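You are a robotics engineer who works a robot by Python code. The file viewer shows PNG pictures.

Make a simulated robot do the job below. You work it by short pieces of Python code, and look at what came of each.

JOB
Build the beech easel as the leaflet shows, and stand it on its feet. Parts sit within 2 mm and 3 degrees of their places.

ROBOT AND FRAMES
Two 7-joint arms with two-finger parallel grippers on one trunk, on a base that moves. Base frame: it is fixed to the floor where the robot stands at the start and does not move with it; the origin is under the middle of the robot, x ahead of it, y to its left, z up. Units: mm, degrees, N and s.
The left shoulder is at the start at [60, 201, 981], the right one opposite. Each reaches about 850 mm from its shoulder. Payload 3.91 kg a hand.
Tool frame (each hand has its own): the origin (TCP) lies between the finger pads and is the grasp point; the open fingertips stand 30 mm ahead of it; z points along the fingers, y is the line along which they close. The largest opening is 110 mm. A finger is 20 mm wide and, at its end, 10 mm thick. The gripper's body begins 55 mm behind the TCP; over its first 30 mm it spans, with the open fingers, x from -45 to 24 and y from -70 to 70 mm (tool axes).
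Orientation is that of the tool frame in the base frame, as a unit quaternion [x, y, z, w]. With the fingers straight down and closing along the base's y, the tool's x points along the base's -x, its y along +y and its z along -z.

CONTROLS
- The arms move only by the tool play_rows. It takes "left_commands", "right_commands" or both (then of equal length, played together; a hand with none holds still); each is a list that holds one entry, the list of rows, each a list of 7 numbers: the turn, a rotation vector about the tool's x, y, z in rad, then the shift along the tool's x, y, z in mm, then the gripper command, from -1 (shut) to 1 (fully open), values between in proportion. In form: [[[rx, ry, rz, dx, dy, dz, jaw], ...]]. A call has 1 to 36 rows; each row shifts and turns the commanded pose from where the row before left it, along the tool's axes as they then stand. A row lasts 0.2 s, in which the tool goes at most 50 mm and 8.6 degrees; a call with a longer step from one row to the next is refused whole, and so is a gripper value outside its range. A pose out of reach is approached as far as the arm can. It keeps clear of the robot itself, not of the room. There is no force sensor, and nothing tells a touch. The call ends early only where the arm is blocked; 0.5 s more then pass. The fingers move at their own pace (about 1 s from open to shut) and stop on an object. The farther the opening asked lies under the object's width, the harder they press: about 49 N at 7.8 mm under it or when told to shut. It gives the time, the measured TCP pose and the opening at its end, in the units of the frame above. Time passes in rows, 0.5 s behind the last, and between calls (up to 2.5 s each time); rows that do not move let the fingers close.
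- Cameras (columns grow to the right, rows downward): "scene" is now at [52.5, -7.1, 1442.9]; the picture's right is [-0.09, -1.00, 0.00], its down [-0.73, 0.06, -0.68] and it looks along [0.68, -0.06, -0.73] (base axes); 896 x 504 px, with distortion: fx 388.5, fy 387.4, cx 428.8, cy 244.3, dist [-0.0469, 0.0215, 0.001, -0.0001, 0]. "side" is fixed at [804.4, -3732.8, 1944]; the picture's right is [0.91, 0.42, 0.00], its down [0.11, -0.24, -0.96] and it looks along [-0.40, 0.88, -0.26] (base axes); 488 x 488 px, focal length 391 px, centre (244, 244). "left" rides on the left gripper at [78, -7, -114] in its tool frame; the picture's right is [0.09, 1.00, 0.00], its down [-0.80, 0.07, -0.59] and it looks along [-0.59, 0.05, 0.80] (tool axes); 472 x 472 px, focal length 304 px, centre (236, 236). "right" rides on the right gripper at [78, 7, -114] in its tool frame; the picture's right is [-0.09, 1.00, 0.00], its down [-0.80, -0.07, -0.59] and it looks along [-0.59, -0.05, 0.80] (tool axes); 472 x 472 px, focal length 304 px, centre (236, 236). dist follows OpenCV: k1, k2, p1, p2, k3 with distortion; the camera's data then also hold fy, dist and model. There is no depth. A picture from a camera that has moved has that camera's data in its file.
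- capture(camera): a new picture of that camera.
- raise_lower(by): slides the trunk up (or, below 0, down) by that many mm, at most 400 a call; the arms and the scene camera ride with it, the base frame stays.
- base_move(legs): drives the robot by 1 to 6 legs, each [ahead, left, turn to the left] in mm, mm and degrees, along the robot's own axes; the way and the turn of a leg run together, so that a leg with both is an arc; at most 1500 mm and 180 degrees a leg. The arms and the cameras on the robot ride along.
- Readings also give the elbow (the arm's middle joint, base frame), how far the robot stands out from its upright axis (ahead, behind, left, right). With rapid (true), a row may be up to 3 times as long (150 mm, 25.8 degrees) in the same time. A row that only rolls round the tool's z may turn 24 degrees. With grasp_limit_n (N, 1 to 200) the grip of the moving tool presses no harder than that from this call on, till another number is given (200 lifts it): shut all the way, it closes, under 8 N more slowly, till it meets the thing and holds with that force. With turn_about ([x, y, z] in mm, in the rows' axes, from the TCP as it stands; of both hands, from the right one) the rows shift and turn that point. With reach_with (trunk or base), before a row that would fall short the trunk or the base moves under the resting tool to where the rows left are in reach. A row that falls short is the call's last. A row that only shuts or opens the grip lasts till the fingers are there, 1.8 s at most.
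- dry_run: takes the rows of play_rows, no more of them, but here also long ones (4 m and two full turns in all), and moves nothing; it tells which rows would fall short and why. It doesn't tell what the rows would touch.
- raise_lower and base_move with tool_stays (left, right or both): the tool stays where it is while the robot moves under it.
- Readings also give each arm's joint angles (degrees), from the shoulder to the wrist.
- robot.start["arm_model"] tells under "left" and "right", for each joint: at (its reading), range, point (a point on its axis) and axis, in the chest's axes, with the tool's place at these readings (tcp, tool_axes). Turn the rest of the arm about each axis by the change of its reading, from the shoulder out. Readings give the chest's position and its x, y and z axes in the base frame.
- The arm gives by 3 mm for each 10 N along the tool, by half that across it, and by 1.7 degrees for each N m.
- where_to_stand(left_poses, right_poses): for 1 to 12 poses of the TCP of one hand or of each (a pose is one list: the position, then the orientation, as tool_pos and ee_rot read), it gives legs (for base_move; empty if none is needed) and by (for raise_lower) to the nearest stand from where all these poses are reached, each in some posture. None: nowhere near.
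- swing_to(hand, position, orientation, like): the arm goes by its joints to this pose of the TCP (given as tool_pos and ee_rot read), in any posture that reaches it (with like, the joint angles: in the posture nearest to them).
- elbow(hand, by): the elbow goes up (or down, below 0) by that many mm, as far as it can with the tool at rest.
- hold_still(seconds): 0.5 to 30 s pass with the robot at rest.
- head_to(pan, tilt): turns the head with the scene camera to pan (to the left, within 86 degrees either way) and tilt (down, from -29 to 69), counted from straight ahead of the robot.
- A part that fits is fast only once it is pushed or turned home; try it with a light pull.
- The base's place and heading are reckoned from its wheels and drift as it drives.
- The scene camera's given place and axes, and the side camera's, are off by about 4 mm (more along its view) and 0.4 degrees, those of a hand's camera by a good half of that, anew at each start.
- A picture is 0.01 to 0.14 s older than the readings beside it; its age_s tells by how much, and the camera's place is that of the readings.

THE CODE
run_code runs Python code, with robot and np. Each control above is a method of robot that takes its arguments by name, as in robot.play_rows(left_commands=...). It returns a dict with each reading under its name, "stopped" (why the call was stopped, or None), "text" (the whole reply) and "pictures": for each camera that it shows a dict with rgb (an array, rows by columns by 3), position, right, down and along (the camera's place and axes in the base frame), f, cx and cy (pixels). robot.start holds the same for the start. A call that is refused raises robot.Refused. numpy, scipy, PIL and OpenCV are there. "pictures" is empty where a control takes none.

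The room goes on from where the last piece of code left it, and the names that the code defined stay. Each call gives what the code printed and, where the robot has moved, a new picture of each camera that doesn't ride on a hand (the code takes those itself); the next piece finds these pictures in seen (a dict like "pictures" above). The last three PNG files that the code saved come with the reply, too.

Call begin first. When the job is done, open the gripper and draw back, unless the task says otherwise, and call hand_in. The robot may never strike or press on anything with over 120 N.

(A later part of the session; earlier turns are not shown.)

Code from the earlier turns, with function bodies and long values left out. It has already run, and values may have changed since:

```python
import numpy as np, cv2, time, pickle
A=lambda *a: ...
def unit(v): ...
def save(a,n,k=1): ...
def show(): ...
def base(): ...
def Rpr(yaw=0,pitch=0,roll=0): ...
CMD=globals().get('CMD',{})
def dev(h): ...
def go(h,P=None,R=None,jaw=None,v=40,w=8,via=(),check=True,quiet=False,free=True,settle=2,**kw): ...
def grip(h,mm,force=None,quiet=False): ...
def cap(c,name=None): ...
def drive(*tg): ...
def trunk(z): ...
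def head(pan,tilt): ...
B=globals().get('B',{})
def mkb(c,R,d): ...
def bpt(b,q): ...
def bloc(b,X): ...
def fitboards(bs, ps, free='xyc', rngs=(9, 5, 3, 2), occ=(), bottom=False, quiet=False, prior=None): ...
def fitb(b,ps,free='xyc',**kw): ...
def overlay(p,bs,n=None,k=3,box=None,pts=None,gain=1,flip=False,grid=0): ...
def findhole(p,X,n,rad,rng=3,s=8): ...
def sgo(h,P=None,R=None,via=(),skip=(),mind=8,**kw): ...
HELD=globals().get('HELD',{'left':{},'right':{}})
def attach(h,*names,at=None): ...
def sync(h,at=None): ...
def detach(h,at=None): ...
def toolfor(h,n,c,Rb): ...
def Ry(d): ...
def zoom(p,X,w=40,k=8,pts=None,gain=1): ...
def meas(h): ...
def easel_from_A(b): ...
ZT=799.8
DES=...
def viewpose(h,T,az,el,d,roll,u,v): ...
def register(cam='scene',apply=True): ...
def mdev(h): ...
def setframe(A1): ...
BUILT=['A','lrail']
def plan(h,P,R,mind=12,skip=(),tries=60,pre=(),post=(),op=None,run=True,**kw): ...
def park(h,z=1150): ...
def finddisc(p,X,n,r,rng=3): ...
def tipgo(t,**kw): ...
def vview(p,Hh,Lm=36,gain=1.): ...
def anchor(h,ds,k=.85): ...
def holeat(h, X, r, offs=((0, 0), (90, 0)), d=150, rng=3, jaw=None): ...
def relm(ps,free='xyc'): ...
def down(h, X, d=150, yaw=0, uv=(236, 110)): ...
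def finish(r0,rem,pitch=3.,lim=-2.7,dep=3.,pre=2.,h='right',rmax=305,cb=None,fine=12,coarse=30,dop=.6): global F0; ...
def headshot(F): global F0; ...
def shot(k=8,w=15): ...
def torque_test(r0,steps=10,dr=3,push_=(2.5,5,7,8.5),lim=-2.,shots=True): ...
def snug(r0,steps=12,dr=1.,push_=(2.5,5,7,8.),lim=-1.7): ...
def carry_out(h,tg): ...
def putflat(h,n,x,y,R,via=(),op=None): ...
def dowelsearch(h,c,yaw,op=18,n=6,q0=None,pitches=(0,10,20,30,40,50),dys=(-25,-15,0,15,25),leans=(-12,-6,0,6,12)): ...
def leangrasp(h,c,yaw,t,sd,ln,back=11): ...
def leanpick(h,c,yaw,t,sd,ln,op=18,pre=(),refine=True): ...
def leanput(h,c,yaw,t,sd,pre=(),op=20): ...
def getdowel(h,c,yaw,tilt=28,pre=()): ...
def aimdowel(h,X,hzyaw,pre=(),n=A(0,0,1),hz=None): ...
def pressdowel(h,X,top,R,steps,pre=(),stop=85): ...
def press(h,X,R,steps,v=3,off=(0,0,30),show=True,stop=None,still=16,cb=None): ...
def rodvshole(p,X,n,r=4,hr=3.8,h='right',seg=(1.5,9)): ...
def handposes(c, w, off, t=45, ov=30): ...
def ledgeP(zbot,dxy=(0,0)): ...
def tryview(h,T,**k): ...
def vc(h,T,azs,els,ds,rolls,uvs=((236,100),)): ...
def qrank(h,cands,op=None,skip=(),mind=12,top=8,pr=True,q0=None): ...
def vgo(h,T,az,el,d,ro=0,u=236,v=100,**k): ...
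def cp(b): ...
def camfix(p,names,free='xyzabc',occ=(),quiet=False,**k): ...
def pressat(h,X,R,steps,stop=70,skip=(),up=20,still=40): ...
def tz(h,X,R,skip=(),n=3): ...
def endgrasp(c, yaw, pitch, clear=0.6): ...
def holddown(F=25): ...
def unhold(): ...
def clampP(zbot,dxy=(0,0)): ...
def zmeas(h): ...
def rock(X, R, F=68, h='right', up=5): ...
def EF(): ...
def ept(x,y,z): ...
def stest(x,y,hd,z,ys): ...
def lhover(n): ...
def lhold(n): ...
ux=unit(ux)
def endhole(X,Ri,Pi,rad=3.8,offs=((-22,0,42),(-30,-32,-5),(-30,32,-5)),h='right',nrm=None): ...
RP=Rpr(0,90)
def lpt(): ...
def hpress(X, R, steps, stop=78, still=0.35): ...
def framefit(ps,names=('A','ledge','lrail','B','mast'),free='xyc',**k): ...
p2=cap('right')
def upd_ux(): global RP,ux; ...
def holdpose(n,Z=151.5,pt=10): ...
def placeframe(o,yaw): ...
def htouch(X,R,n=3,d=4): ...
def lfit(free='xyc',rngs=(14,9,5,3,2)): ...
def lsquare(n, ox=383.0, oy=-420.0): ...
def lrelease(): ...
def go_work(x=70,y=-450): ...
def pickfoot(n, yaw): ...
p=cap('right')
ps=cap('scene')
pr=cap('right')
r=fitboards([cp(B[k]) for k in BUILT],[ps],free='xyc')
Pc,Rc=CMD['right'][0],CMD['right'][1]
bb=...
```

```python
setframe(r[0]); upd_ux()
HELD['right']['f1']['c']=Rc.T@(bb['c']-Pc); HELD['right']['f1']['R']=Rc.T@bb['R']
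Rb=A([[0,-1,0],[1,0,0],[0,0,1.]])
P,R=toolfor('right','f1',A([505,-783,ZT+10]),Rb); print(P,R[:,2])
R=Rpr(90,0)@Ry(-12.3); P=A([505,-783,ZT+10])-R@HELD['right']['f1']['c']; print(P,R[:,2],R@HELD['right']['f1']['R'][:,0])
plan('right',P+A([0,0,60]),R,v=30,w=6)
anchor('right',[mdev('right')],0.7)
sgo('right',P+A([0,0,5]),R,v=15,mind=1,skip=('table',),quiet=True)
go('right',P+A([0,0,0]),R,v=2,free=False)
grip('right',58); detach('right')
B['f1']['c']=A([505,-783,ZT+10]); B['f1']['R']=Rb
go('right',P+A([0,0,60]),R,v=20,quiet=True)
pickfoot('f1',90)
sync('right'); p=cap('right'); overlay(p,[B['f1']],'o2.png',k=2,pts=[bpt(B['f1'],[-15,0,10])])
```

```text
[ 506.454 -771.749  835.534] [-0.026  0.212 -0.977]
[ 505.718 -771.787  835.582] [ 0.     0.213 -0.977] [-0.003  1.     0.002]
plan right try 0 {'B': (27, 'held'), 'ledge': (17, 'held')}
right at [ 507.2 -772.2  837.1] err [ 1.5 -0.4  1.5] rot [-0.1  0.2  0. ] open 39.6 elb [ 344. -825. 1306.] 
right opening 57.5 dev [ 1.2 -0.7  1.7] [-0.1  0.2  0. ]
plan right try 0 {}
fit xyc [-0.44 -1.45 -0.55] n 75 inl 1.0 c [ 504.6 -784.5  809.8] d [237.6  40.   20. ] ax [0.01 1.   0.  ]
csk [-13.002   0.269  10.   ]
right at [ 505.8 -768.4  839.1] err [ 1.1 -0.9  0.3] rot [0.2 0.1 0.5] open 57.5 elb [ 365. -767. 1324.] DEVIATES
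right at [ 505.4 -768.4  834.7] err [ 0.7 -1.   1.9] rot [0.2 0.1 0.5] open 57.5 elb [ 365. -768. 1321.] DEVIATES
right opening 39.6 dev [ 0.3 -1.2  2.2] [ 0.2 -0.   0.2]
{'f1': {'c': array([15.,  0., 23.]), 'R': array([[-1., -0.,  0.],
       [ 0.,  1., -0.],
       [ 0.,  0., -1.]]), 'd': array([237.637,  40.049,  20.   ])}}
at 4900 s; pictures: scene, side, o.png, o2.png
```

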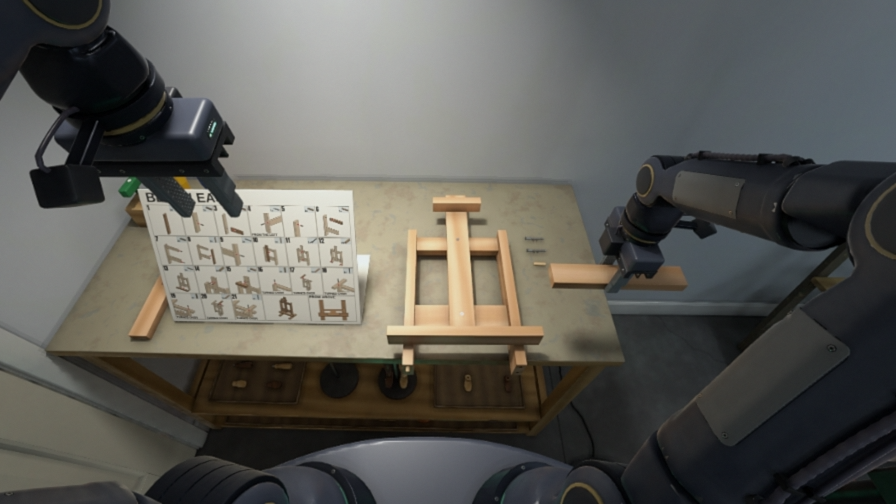

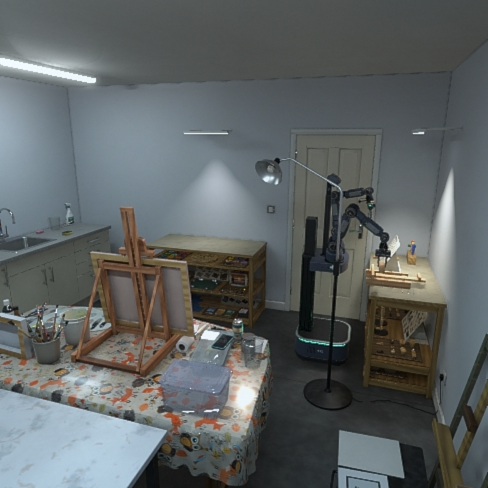

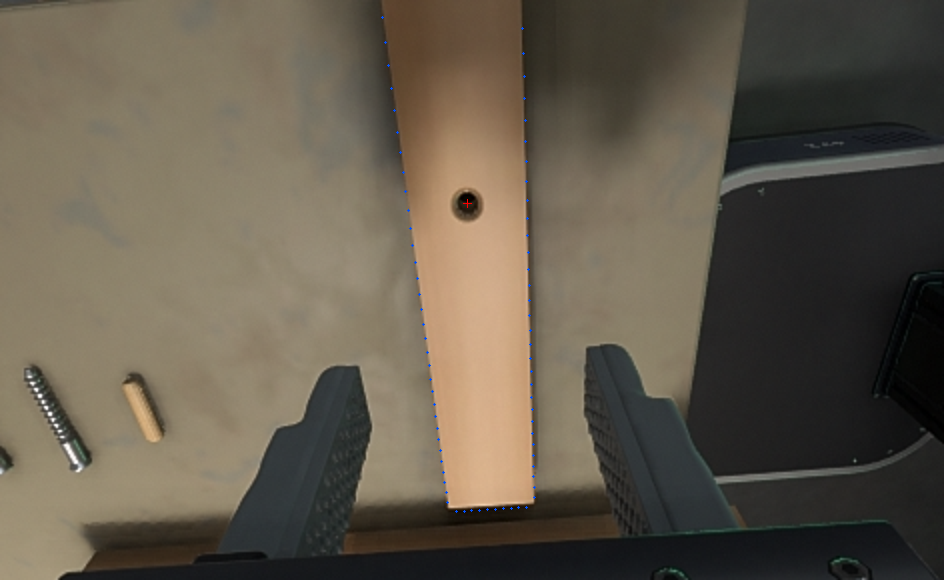

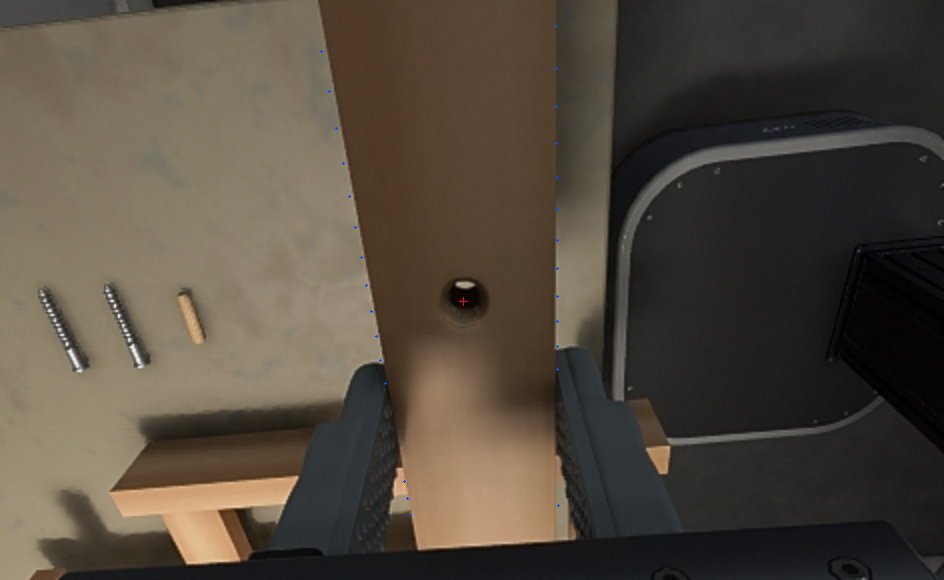

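```python
def footinhand(n,p):
    Pc,Rc=p['right_pose'] if False else (CMD['right'][0],CMD['right'][1])
    sync('right',at=p['right_pose']) if False else None
    Pm,Rm=p['right_pose']
    hb=HELD['right'][n]; b={'c':Pm+Rm@hb['c'],'R':Rm@hb['R'],'d':hb['d']}
    best=None
    for z in np.arange(21,27.1,0.5):
        pass
    # edges: find width scale and lateral place
    bb=fitb(cp(b),[p],free='xyz',prior=None)
    c=Rm.T@(bb['c']-Pm); print('fit in tool',c)
    return c
c=footinhand('f1',p)
def cskloc(n,p,z):
    Pm,Rm=p['right_pose']
    X=Pm+Rm@A([30,0,z-10.])
    r=findhole(p,X,-Rm[:,2],5.2,rng=3); print('csk',Rm.T@(r[0]-Pm),r[1],r[2])
    ring=[r[0]+Rm@A([5.2*np.cos(a),5.2*np.sin(a),0]) for a in np.linspace(0,2*np.pi,16)]
    save(zoom(p,X,w=25,k=14,pts=ring+[r[0]],gain=2),'z.png'); return Rm.T@(r[0]-Pm)
cskloc('f1',p,c[2])
park('right')
def go_push(ys,z=1020):
    drive((-70,min(-300,ys+333),-8),(-150,ys+333,-52))
    trunk(z); head(55,42)
    P,R=viewpose('left',A([560,-130,925]),-10 if ys>-500 else 12,35,370,0,236,130)
    plan('left',P,R,mind=25); register('left'); print(base())
go_push(-410)
```

```text
fit xyz [-0.29  0.   -3.8 ] n 32 inl 0.94 c [ 484.5 -782.  1006.4] d [237.6  40.   20. ] ax [0.009 1.    0.003]
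fit in tool [15.011  0.289 26.804]
csk [29.251  0.131 16.804] 5.200000000000001 0.2446423024692439
plan right try 0 {}
right home None [-9.8, -11.0, 5.0, 113.2, -21.5, 73.9, 18.3]
base (array([-156.7,  -74.9]), np.float64(-50.84), 1130.5)
plan left try 0 {}
register n 217 shift [ 2.93 -3.73 -1.05] med res 0.13
register n 207 shift [ 0.01  0.12 -0.01] med res 0.09
(array([-153.8,  -78.5]), np.float64(-51.9), 1019.7)
at 4918 s; pictures: scene, side, z.png
```

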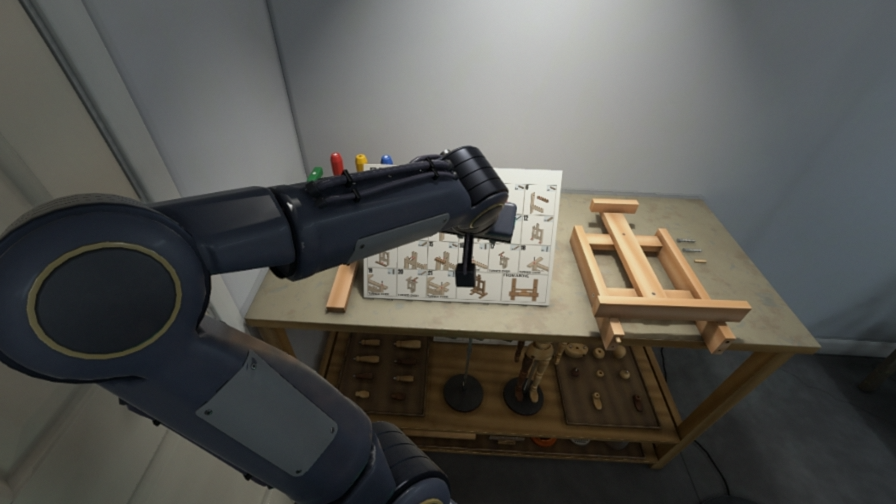

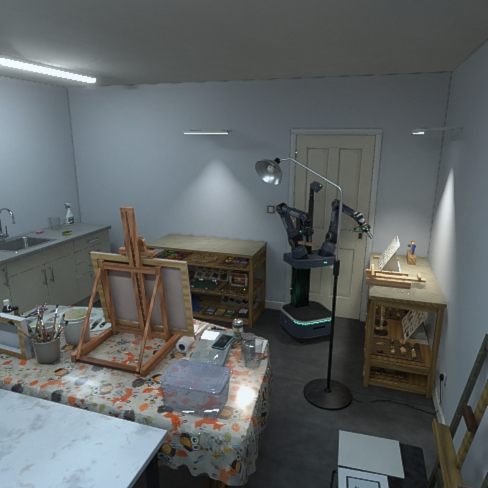

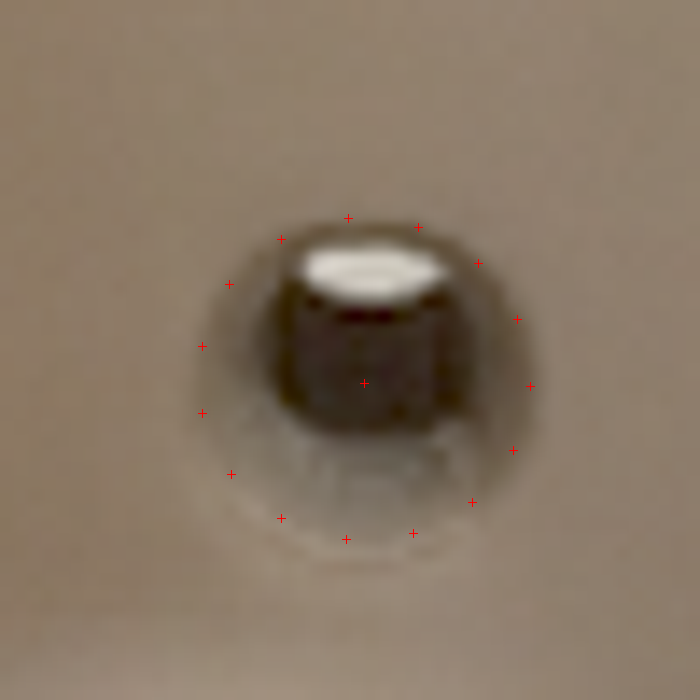

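```python
HELD['right']['f1']['c']=A([14.3,0.1,25.3])
ps=cap('scene'); r=fitboards([cp(B[k]) for k in BUILT],[ps],free='xyc'); setframe(r[0]); upd_ux(); print(EF()[0],ux)
def footP(gap,dy=0,dz=0,X=None):
    X=ept(-10,-15,0) if X is None else X
    hb=list(HELD['right'].values())[0]
    hole=hb['c']+A([-15,0,10.])
    return X-ux*gap+A([0,dy,dz])-RP@hole
B['dw']=mkb(ept(-10,-15,-5),np.eye(3),A([10.,8,8]))
plan('right',footP(50,-48),RP,pre=[(A([150,-480,1000]),Rpr(0,45))],v=30,w=6)
anchor('right',[mdev('right')],0.7)
go('right',footP(22,-44),RP,v=15,quiet=True)
p=cap('right'); sync('right'); overlay(p,[B['A'],B['ledge'],B['f1']],'o.png',k=2,pts=[ept(-10,-15,-9.5),ept(-10,15,0)]); show()
```

```text
fit xyc [ 0.33 -0.9  -0.11] n 713 inl 0.96 c [ 551.8 -408.4  827.6] d [339.4  56.   20. ] ax [1.    0.004 0.   ]
[ 381.889 -419.172  827.6  ] [1.    0.004 0.   ]
plan right try 0 {}
left [ 395.715 -107.605 1093.2  ] z [ 0.599 -0.138 -0.789] x [-0.775  0.149 -0.615] open 41.6 q [6.7, -17.8, -4.2, 117.9, -48.4, 46.9, 47.5]
right [ 324.752 -454.228  842.8  ] z [1.    0.003 0.002] x [ 0.002  0.004 -1.   ] open 39.6 q [16.8, 91.9, 45.7, 86.1, -53.6, -33.1, -37.7]
at 4924 s; pictures: scene, side, o.png
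```

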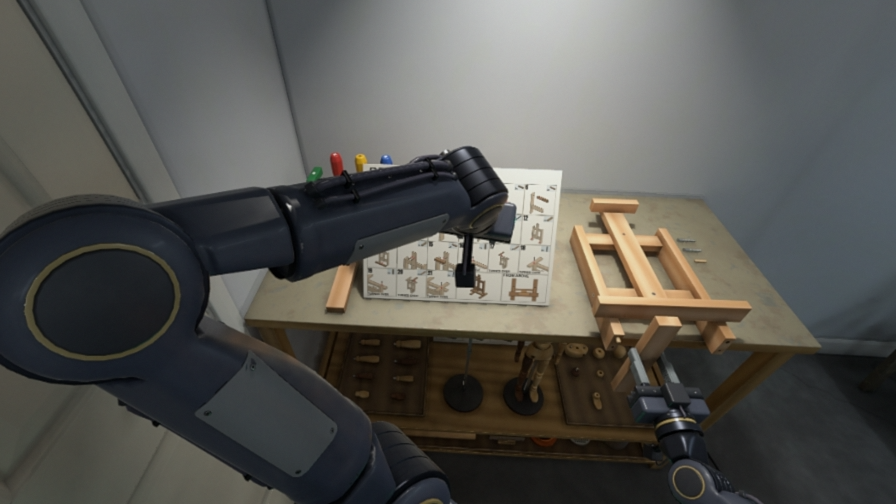

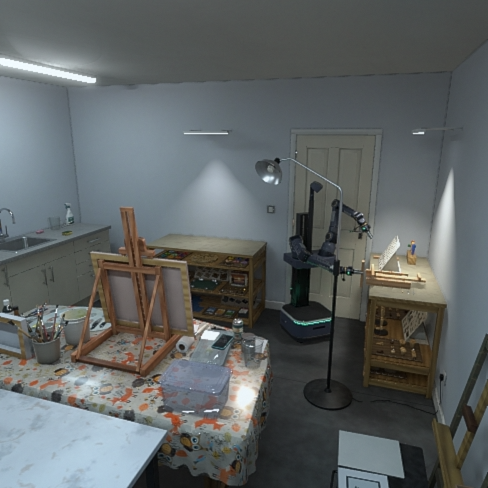

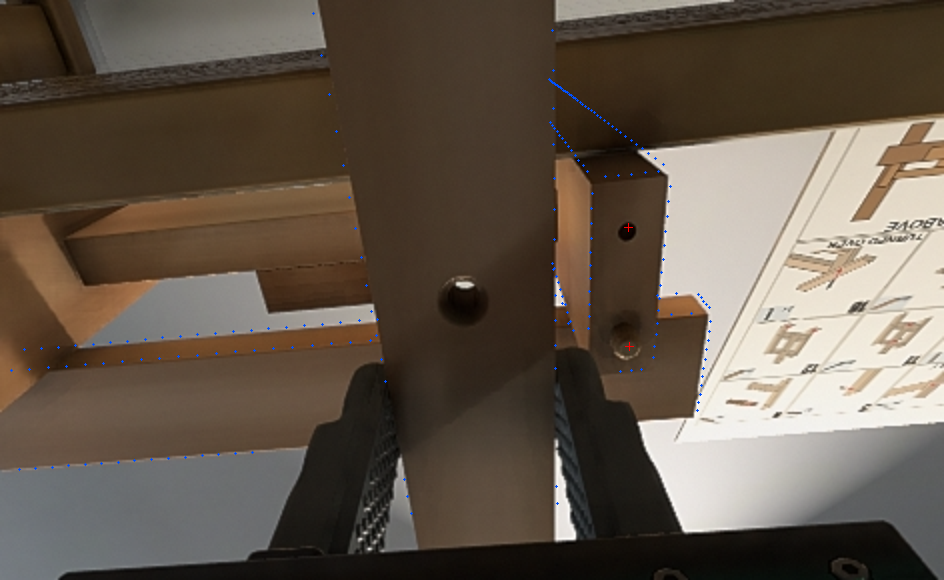

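```python
def pilot(n='A',offs=(-44,46),gap=22):
    xe=-10 if n=='A' else 209.3
    X=ept(xe,15,0); Xd=ept(xe,-15,0); rs=[]; zs=[]
    for dy in offs:
        go('right',footP(gap,dy,X=Xd),RP,v=20,quiet=True); anchor('right',[mdev('right')],0.5)
        p=cap('right'); r=findhole(p,X,-ux,2.5,rng=4); rs.append((p,r[0])); print('  ',dy,r[0].round(2),r[1],round(r[2],2))
        zs.append(zoom(p,X,w=40,k=6,pts=[r[0],r[0]+A([0,0,30])-ux*9.5],gain=2))
    save(np.hstack(zs),'z.png')
    M=np.zeros((3,3)); v=np.zeros(3)
    for p,Y in rs:
        c=A(p['position']); d=unit(Y-c); Q=np.eye(3)-np.outer(d,d); M+=Q; v+=Q@c
    w=0.15; M+=w*np.outer(ux,ux); v+=w*ux*(ux@X)
    Y=np.linalg.solve(M,v); print('pilot',Y.round(2),'model',X.round(2)); return Y
Yp=pilot()
Xd=Yp+A([0,0,30])
go('right',footP(17,X=Xd),RP,v=15); sync('right')
T=Xd-ux*8+A([0,0,-12])
c=qrank('left',vc('left',T,(-90,-80,-70),(0,15),(260,300),(0,90,-90),uvs=((236,120),)),op=42,top=20)
```

```text
-44 [ 381.85 -409.8   813.6 ] 2.1 0.49
   46 [ 381.84 -408.67  813.35] 2.1 0.51
pilot [ 382.83 -409.28  813.78] model [ 381.84 -409.17  812.6 ]
right at [ 330.9 -411.3  845.1] err [ 0.4 -1.7  2. ] rot [-0.  -0.1  0. ] open 39.6 elb [-121. -548.  978.] 
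(-90, 0, 260, 0, 236, 120) 23 {'table': (23, 'hand'), 'ledge': (57, 'hand'), 'rib2': (60, 'hand')} [58, 40, 22, 113, 82, 46, -163]
(-90, 0, 300, 0, 236, 120) 23 {'table': (23, 'hand'), 'rib2': (62, 'hand'), 'leaflet': (63, 'hand')} [58, 37, 14, 115, 79, 54, -162]
(-90, 15, 260, 0, 236, 120) 43 {'ledge': (43, 'hand'), 'rib2': (60, 'hand'), 'ohand': (62, 'hand')} [48, 28, 20, 113, 71, 32, -139]
(-90, 15, 260, 90, 236, 120) 31 {'handle': (31, 'upper'), 'ohand': (53, 'hand'), 'f1': (67, 'hand')} [94, 88, 77, 132, -156, 25, -48]
(-90, 15, 300, 0, 236, 120) 61 {'rib2': (61, 'hand'), 'ledge': (81, 'hand'), 'table': (86, 'hand')} [47, 23, 12, 115, 70, 41, -139]
(-80, 0, 260, 0, 236, 120) 34 {'handle': (34, 'upper'), 'ohand': (55, 'hand'), 'table': (64, 'hand')} [92, 71, 71, 124, -8, -4, -92]
(-80, 15, 260, 0, 236, 120) 53 {'ledge': (53, 'hand'), 'ohand': (55, 'hand'), 'f1': (59, 'hand')} [79, 44, 65, 123, 19, -3, -93]
(-80, 15, 300, 0, 236, 120) 69 {'ohand': (69, 'hand'), 'ledge': (91, 'hand'), 'f1': (97, 'hand')} [49, 20, 18, 127, 94, 32, -156]
(-80, 15, 300, -90, 236, 120) 13 {'table': (13, 'hand'), 'leaflet': (47, 'hand'), 'rib1': (60, 'hand')} [49, 40, 2, 108, 77, 65, -66]
(-70, 0, 260, 0, 236, 120) 37 {'ohand': (37, 'hand'), 'f1': (70, 'hand'), 'table': (74, 'hand')} [42, 38, 9, 133, -49, -58, -17]
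(-70, 0, 260, 90, 236, 120) 20 {'ohand': (20, 'hand'), 'f1': (73, 'hand'), 'dw': (101, 'hand')} [-32, 92, -46, 134, -158, 110, 129]
(-70, 0, 300, 0, 236, 120) 53 {'ohand': (53, 'hand'), 'table': (83, 'hand'), 'f1': (110, 'hand')} [56, 38, 17, 137, -56, -57, -21]
(-70, 0, 300, -90, 236, 120) 17 {'table': (17, 'hand'), 'leaflet': (85, 'hand'), 'ohand': (102, 'hand')} [54, 55, 1, 113, 92, 79, -95]
(-70, 15, 260, 0, 236, 120) 36 {'ohand': (36, 'hand'), 'f1': (55, 'hand'), 'ledge': (64, 'hand')} [47, 26, 28, 131, -35, -26, -17]
(-70, 15, 300, 0, 236, 120) 48 {'ohand': (48, 'hand'), 'f1': (93, 'hand'), 'ledge': (101, 'hand')} [78, 30, 60, 136, -20, -19, -40]
(-70, 15, 300, -90, 236, 120) 25 {'table': (25, 'hand'), 'leaflet': (91, 'hand'), 'ohand': (99, 'hand')} [49, 37, 2, 121, 94, 62, -81]
16 of 36
at 4928 s; pictures: scene, side, z.png
```

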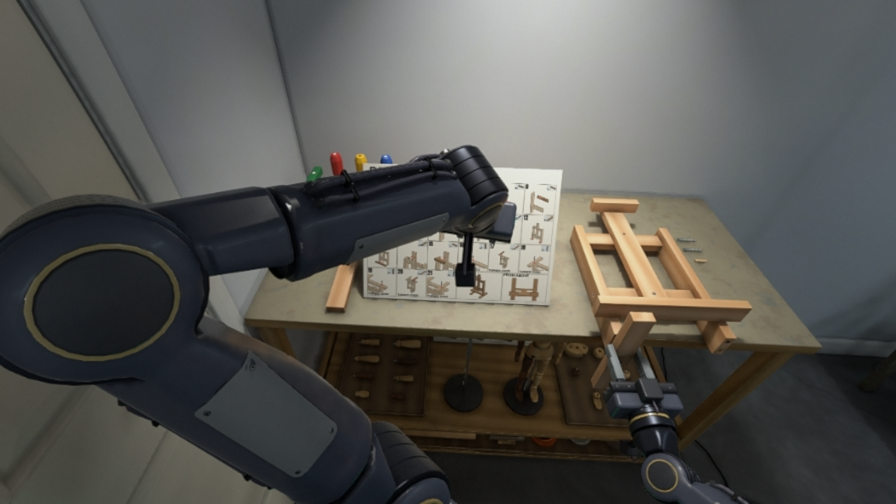

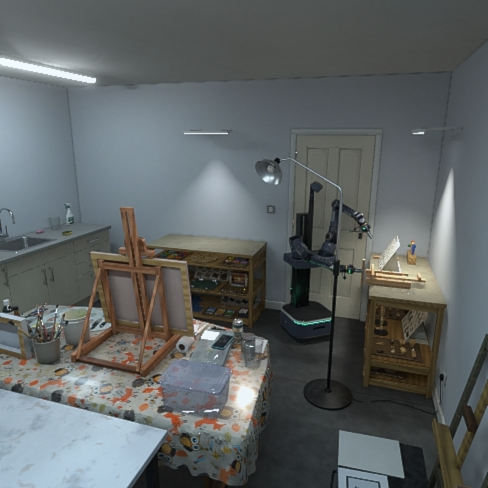

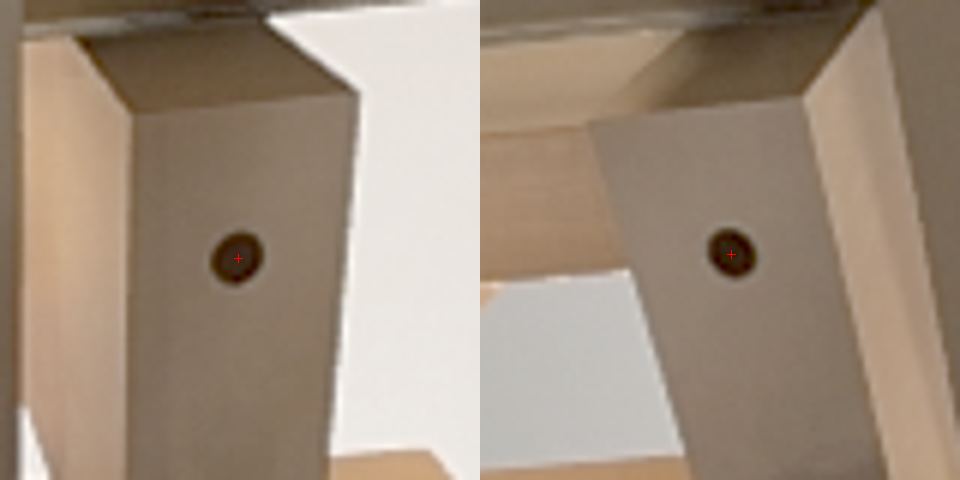

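```python
anchor('right',[mdev('right')],0.7); go('right',footP(17,X=Xd),RP,v=5); sync('right')
pl=vgo('left',T,-80,12,290,0,236,140,op=42)
q=camfix(pl,['A','ledge','B','lrail'],occ=[B['f1']],free='xyz')
bl=fitb(cp(B['f1']),[q],free='xz'); print('foot hole rel dowel',bpt(bl,[15,0,-10])-ept(-10,-15,0))
overlay(q,[bl,B['A'],B['ledge']],'o.png',k=2,pts=[ept(-10,-15,-9.5),bpt(bl,[15,0,-10])])
```

```text
right at [ 330.5 -407.6  843.4] err [0.  2.  0.3] rot [ 0.   0.2 -0.2] open 39.6 elb [-121. -549.  983.] 
plan left try 0 {}
fit xyz [-0.73 -1.69  0.74] n 153 inl 0.83 c [ 551.1 -410.1  828.3] d [339.4  56.   20. ] ax [1.    0.004 0.   ]
fit xz [ 1.16 -0.  ] n 23 inl 1.0 c [ 357.  -409.1  828.8] d [237.6  40.   20. ] ax [ 0. -0.  1.]
foot hole rel dowel [-14.85    0.14    1.206]
at 4933 s; pictures: scene, side, o.png
```

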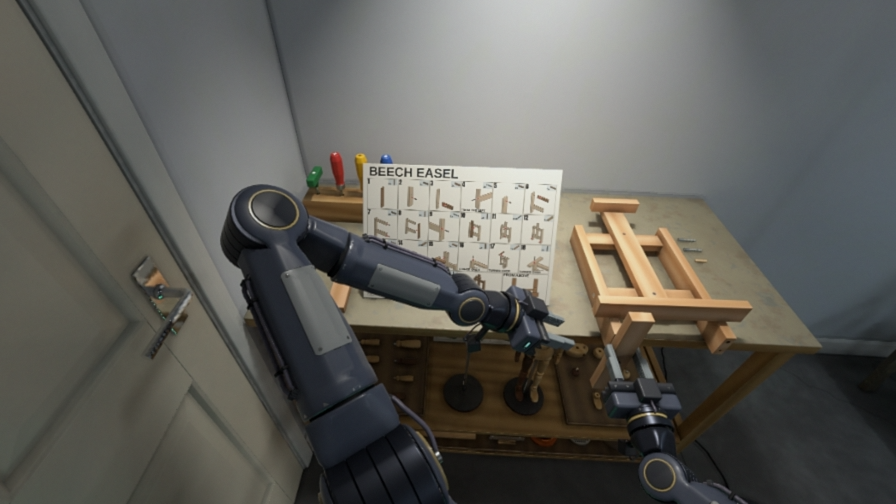

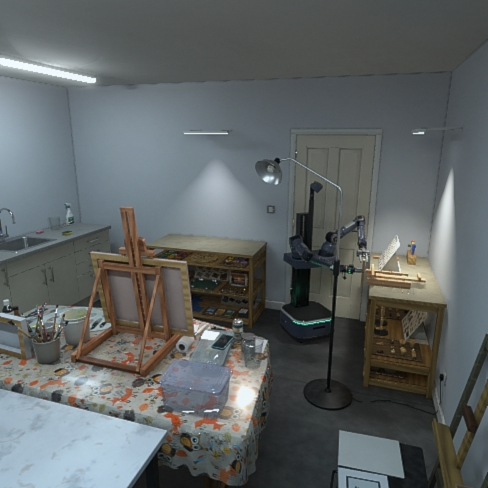

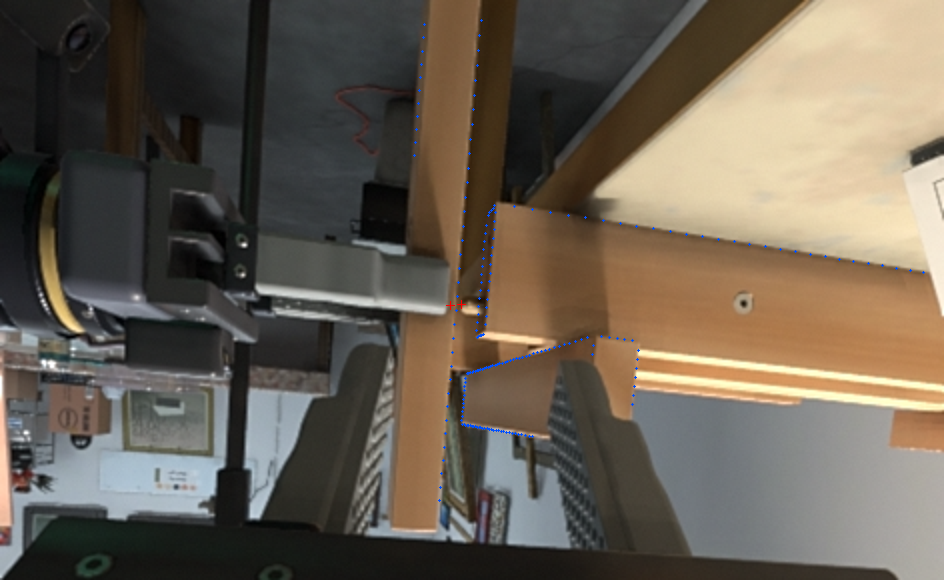

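```python
Pc,Rc=CMD['right'][0],CMD['right'][1]
sgn=np.sign(Rc[1,1])
pts=[Pc+Rc@A([sx,sgn*yy,zz]) for sx in (-10,10) for yy in (19.8,29.8) for zz in (30,20,10)]
pts+=[ept(-10,-15+s,-z) for s in (-4,4) for z in (0,4,8)]+[ept(-20,y,0) for y in (-28,0,28)]
save(zoom(q,ept(-10,-15,-12),w=50,k=10,pts=pts,gain=1.2),'z.png')
```

```text
at 4933 s; pictures: z.png
```

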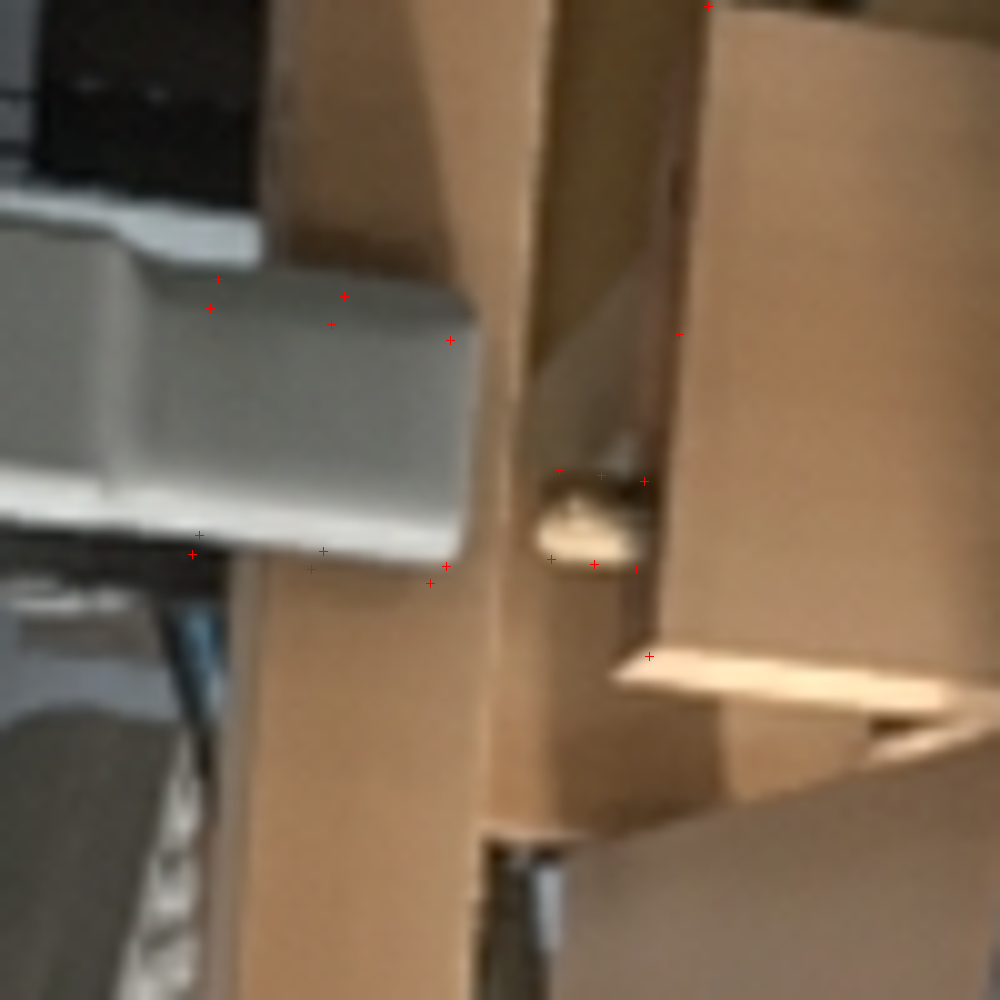

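```python
go('right',footP(45,X=Xd),RP,v=15,quiet=True); sync('right')
go('left',CMD['left'][0]+A([-10,30,130]),CMD['left'][1],v=30,quiet=True)
r=lhover('A'); print(easel_from_A(r[0])[0],EF()[0])
o0=EF()[0].copy(); setframe(r[0]); upd_ux()
XL,RL=lhold('A')
Yp=pilot()
```

```text
plan left try 4 {}
fit xyc [-0.43 -0.39 -0.01] n 192 inl 0.99 c [ 551.4 -408.8  827.6] d [339.4  56.   20. ] ax [1.    0.004 0.   ]
[ 381.455 -419.519  827.6  ] [ 381.889 -419.172  827.6  ]
left at [ 533.7 -407.7  842.3] err [ 0.8  1.2 -0.3] rot [-0.2 -0.1  0.1] open 43.7 elb [ 249. -245. 1141.] 
left opening 19.9 dev [ 0.7  0.7 -0.4] [-0.1  0.1 -0.1]
   -44 [ 381.42 -410.27  813.98] 2.1 0.48
   46 [ 381.41 -408.89  813.98] 2.1 0.51
pilot [ 382.62 -409.64  814.36] model [ 381.41 -409.52  812.6 ]
at 4947 s; pictures: scene, side, o.png, z.png
```

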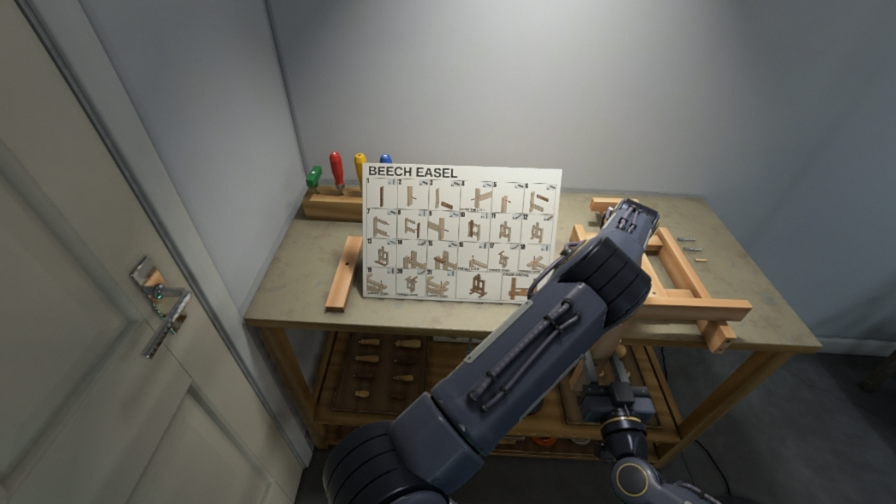

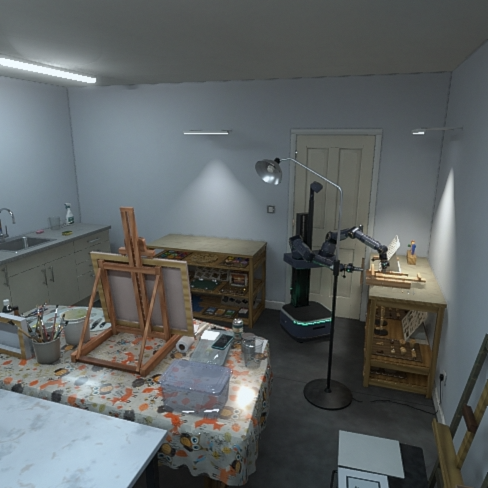

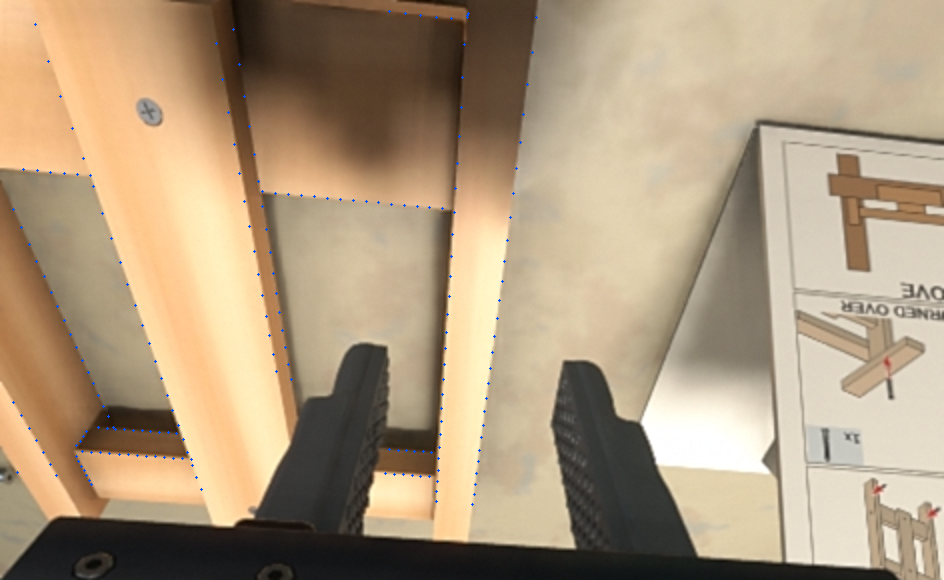

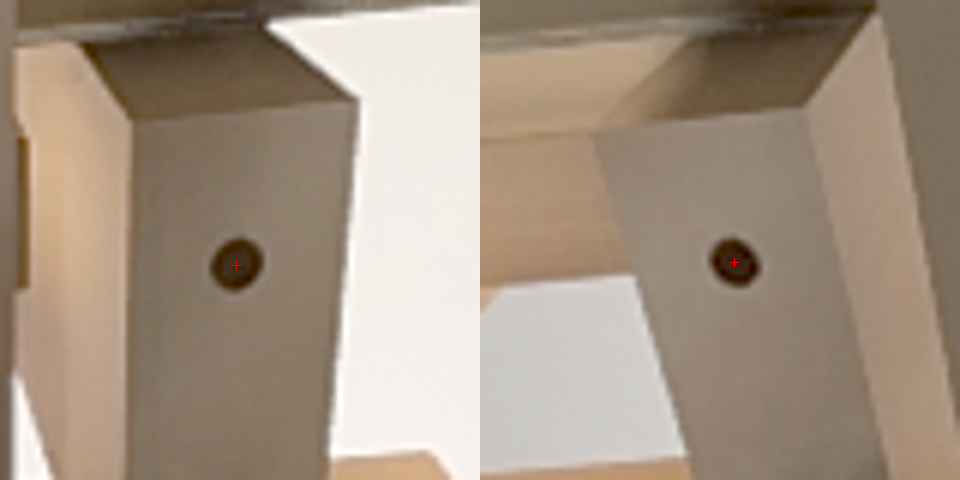

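```python
Xd=Yp+A([0,0,29.9])
def fpush(P,steps,stop=48):
    go('right',P-ux*5,RP,v=10,quiet=True)
    anchor('right',[mdev('right')],0.5); go('right',P-ux*4,RP,v=3,quiet=True)
    l0=lpt(); out=[]
    for s in steps:
        r=go('right',P+ux*s,RP,v=2.5,quiet=True,free=False)
        m=zmeas('right'); w=(m-P)@ux; dl=lpt()-l0
        F=(s-w)/0.3; out.append((s,w,F,dl@ux))
        print('cmd %.0f went %.1f F~%.0f left %.1f net %.1f lat'%(s,w,F,dl@ux,w-dl@ux),((m-P)-ux*w)[1:].round(1),'rot',dev('right')[1],'Lrot',dev('left')[1])
        if F>stop or (r or {}).get('stopped'): print((r or {}).get('stopped')); break
    return out
sgo('right',footP(22,X=Xd),RP,v=20,quiet=True,mind=5)
Pcon=footP(9.5,X=Xd)
r=fpush(Pcon,(-1,1,3,5,8,11,14),stop=25)
```

```text
cmd -1 went -0.9 F~-0 left 0.0 net -0.9 lat [1.  1.1] rot [-0.1  0.2 -0.1] Lrot [-0.3  0.1  0. ]
cmd 1 went 1.1 F~-0 left -0.0 net 1.1 lat [1.3 0.1] rot [-0.2  0.1  0. ] Lrot [-0.3  0.1  0. ]
cmd 3 went 2.3 F~2 left -0.0 net 2.3 lat [ 1.1 -0.7] rot [-0.1  0.3 -0.1] Lrot [-0.3  0.1  0. ]
cmd 5 went 3.4 F~5 left 0.1 net 3.3 lat [0.8 0.6] rot [-0.1  0.3  0.2] Lrot [-0.3  0.1 -0.1]
cmd 8 went 4.7 F~11 left -0.3 net 5.1 lat [ 0.6 -0. ] rot [-0.1  0.1 -0.1] Lrot [-0.3  0.1 -0.1]
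cmd 11 went 7.2 F~13 left 0.7 net 6.4 lat [1.7 0.2] rot [-0.2  0.2 -0.2] Lrot [-0.3  0.2 -0.3]
cmd 14 went 10.2 F~13 left 2.5 net 7.7 lat [ 1.  -0.3] rot [-0.2  0.  -0.1] Lrot [-0.3  0.2 -0.3]
at 4955 s; pictures: scene, side
```

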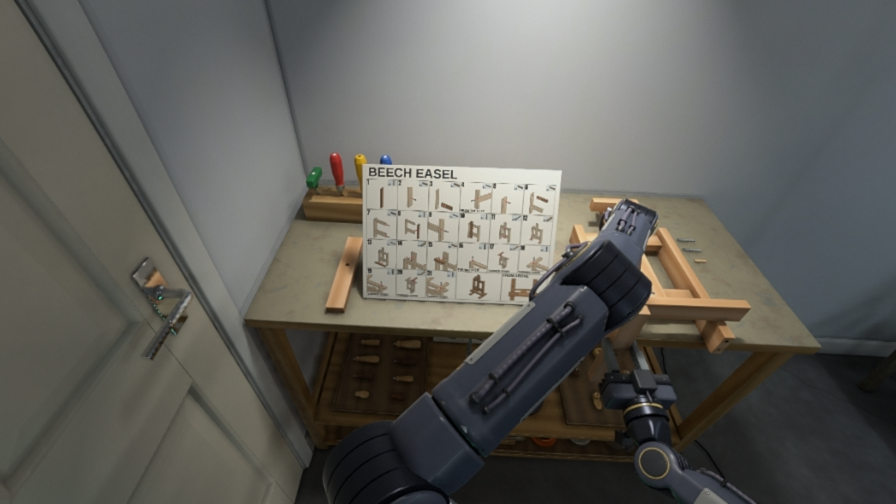

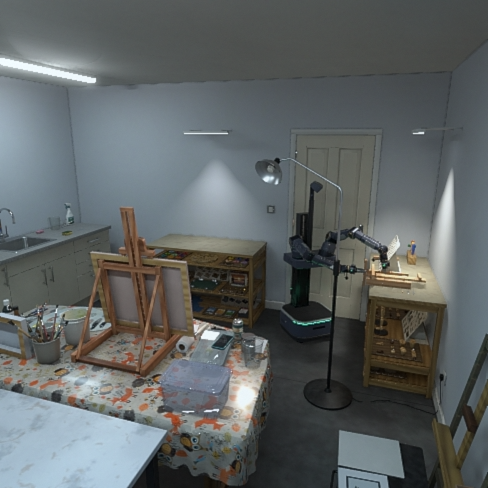

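```python
l00=lpt()-ux*2.5
def fcont(P,steps,l0,stop=44):
    out=[]
    for s in steps:
        r=go('right',P+ux*s,RP,v=2.5,quiet=True,free=False)
        m=zmeas('right'); w=(m-P)@ux; dl=lpt()-l0
        F=(s-w)/0.3; out.append((s,w,F,dl@ux))
        print('cmd %.0f went %.1f F~%.0f left %.1f net %.1f lat'%(s,w,F,dl@ux,w-dl@ux),((m-P)-ux*w)[1:].round(1),'rot',dev('right')[1],'Lrot',dev('left')[1])
        if F>stop or (r or {}).get('stopped'): print((r or {}).get('stopped')); break
    return out
r=fcont(Pcon,(17,20,23,26,29,32),l00,stop=42)
net=np.mean([x[1]-x[3] for x in r[-2:]])
go('right',Pcon+ux*(net+1.5),RP,v=5,free=False)
p=cap('right'); save(p['rgb'],'o.png',2)
Pm,Rm=p['right_pose']; save(zoom(p,Pm+Rm@A([29.5,0,15]),w=25,k=14,gain=2),'z.png')
```

```text
cmd 17 went 11.4 F~19 left 4.0 net 7.5 lat [ 1.2 -0. ] rot [-0.2  0.  -0.1] Lrot [-0.3  0.  -0.2]
cmd 20 went 13.7 F~21 left 4.2 net 9.5 lat [1.2 0.2] rot [-0.1 -0.1 -0.2] Lrot [-0.3  0.  -0.2]
cmd 23 went 16.0 F~23 left 6.0 net 10.1 lat [ 1.5 -0.1] rot [-0.2 -0.1 -0.1] Lrot [-0.4 -0.2  0. ]
cmd 26 went 16.0 F~33 left 6.4 net 9.6 lat [ 2. -1.] rot [-0.1 -0.2 -0.1] Lrot [-0.4 -0.3  0. ]
cmd 29 went 18.5 F~35 left 8.9 net 9.5 lat [ 2.1 -0.6] rot [-0.1 -0.1  0.1] Lrot [-0.4 -0.2  0.2]
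cmd 32 went 19.7 F~41 left 9.6 net 10.2 lat [1.9 0.3] rot [-0.1 -0.1  0.3] Lrot [-0.3 -0.4  0.2]
right at [ 350.6 -409.5  843. ] err [ 1.4  0.4 -0.6] rot [-0.1 -0.1  0.4] open 39.6 elb [-105. -544.  979.]
at 4962 s; pictures: scene, side, o.png, z.png
```

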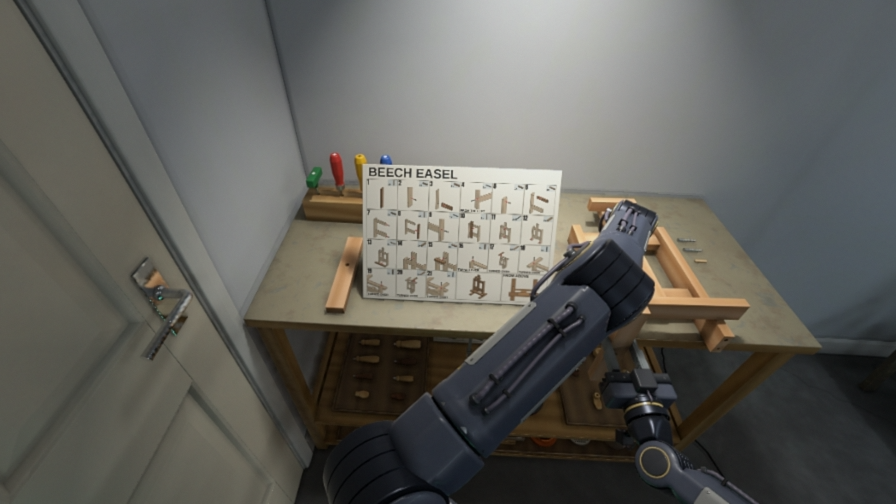

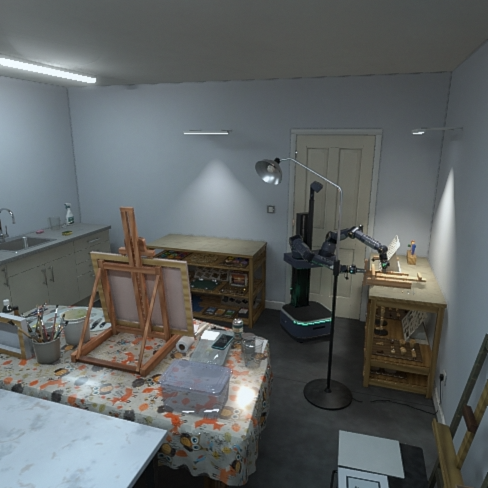

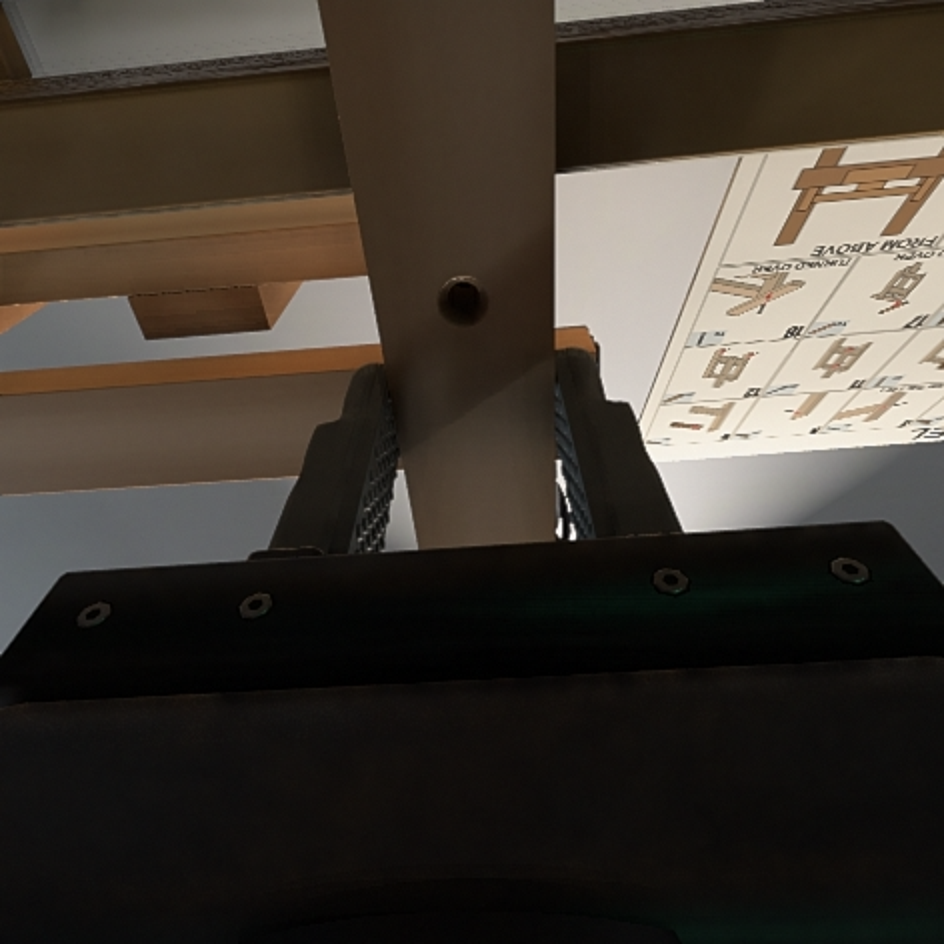

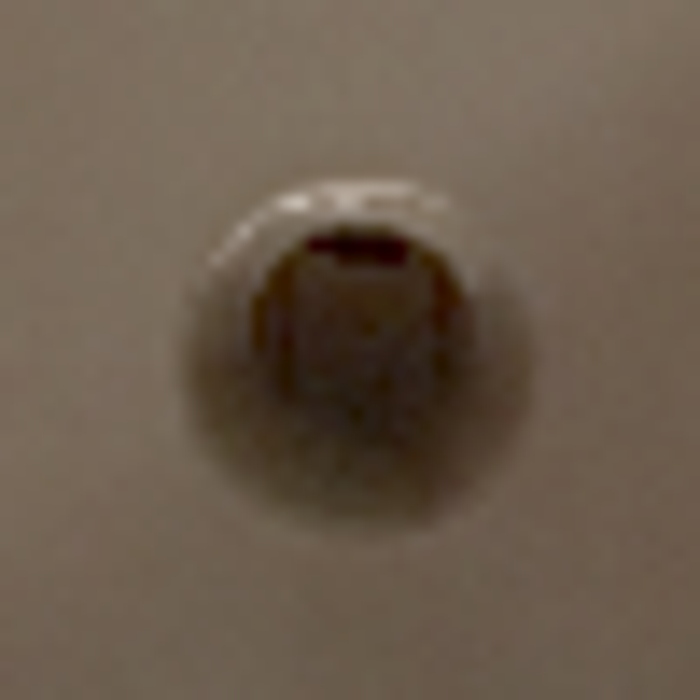

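```python
grip('right',62); sync('right'); detach('right'); B.pop('dw',None)
DES['f1']={'c':A([-10,0,-10.]),'R':A([[0,-1,0],[-1,0,0],[0,0,-1.]]),'d':B['f1']['d']}
print(np.linalg.det(DES['f1']['R']))
BUILT.append('f1'); setframe(B['A'])
Pc=CMD['right'][0].copy()
go('right',Pc-ux*60,RP,v=15,quiet=True)
Xs=ept(-10,15,-20)
P,R=viewpose('right',Xs,0,0,175,0,236,60); print(P,R[:,2])
plan('right',P,R,op=62); p1=cap('right')
z1=zoom(p1,Xs,w=22,k=14,gain=2.5)
P,R=viewpose('right',ept(-10,0,0),65,8,215,0,236,110)
plan('right',P,R,op=62); p2=cap('right')
r=fitboards([cp(B[k]) for k in BUILT],[p2],free='xyzc'); overlay(p2,r,'o.png',k=2,gain=1.5)
save(z1,'z.png')
```

```text
right opening 62.6 dev [-1.2  0.4 -0.4] [-0.2  0.1 -0.1]
1.0
[ 308.543 -415.63   877.231] [ 0.994  0.009 -0.113]
plan right try 0 {'f1': (23, 'hand')}
Traceback (most recent call last):
  File "code434", line 12, in <module>
    plan('right',P,R,op=62); p2=cap('right')
    ~~~~^^^^^^^^^^^^^^^^^^^
RuntimeError: no plan [(393, {'f1': (-20, 'fore'), 'ohand': (-1, 'fore')}), (387, {'f1': (11, 'fore'), 'oarm': (10, 'fore')}), (313, {'f1': (-19, 'fore')}), (119, {}), (301, {'f1': (-7, 'hand')})]
at 4965 s; pictures: scene, side
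```

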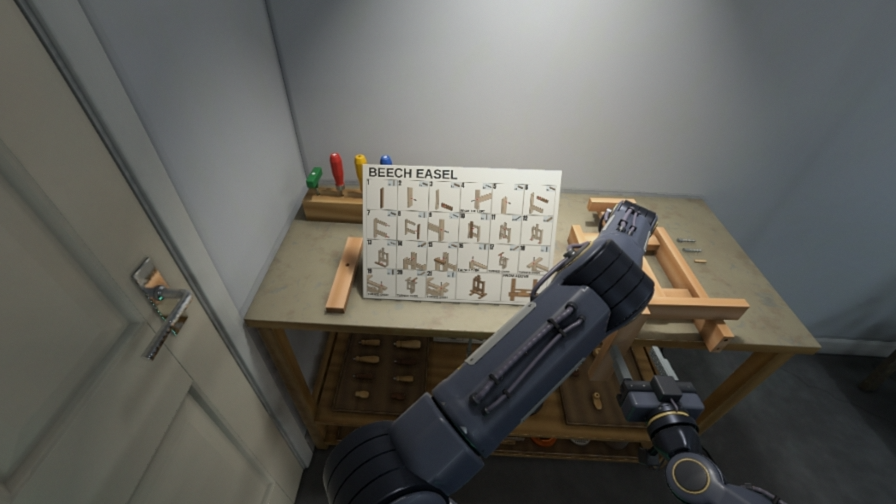

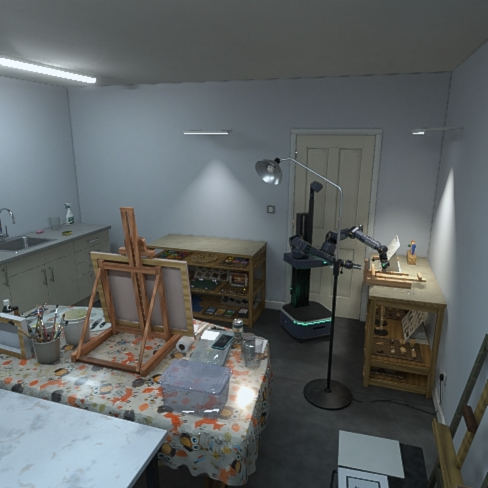

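```python
save(z1,'z.png')
r=fitboards([cp(B[k]) for k in BUILT if k!='f1'],[p1],free='xyzc',occ=[B['f1']])
bf=fitb(cp(B['f1']),[p1],free='ya'); 
overlay(p1,[B[k] for k in BUILT],'o.png',k=2,gain=1.5)
go('right',CMD['right'][0]-ux*60,CMD['right'][1],v=25,quiet=True)
lrelease()
T=ept(-10,0,0)
pl=vgo('left',T,-86,10,230,0,236,120,op=42)
r=fitboards([cp(B[k]) for k in BUILT if k!='f1'],[pl],free='xyzc',occ=[B['f1']])
z2=zoom(pl,T,w=60,k=8,gain=1.2); save(z2,'z2.png')
```

```text
fit xyzc [7.22 2.74 1.03 0.65] n 243 inl 0.93 c [ 558.6 -406.1  828.6] d [339.4  56.   20. ] ax [1.    0.015 0.   ]
fit ya [ 0.39 -0.71] n 38 inl 0.58 c [ 371.7 -409.2  827.6] d [237.6  40.   20. ] ax [0.    0.012 1.   ]
left opening 41.4 dev [ 0.9  1.  -0.7] [0.1 0.1 0.1]
plan left try 1 {'ledge': (22, 'hand')}
fit xyzc [ 2.49 -0.92  0.26  0.74] n 105 inl 0.89 c [ 553.9 -409.7  827.9] d [339.4  56.   20. ] ax [1.    0.017 0.   ]
at 4975 s; pictures: scene, side, z.png, o.png, z2.png
```

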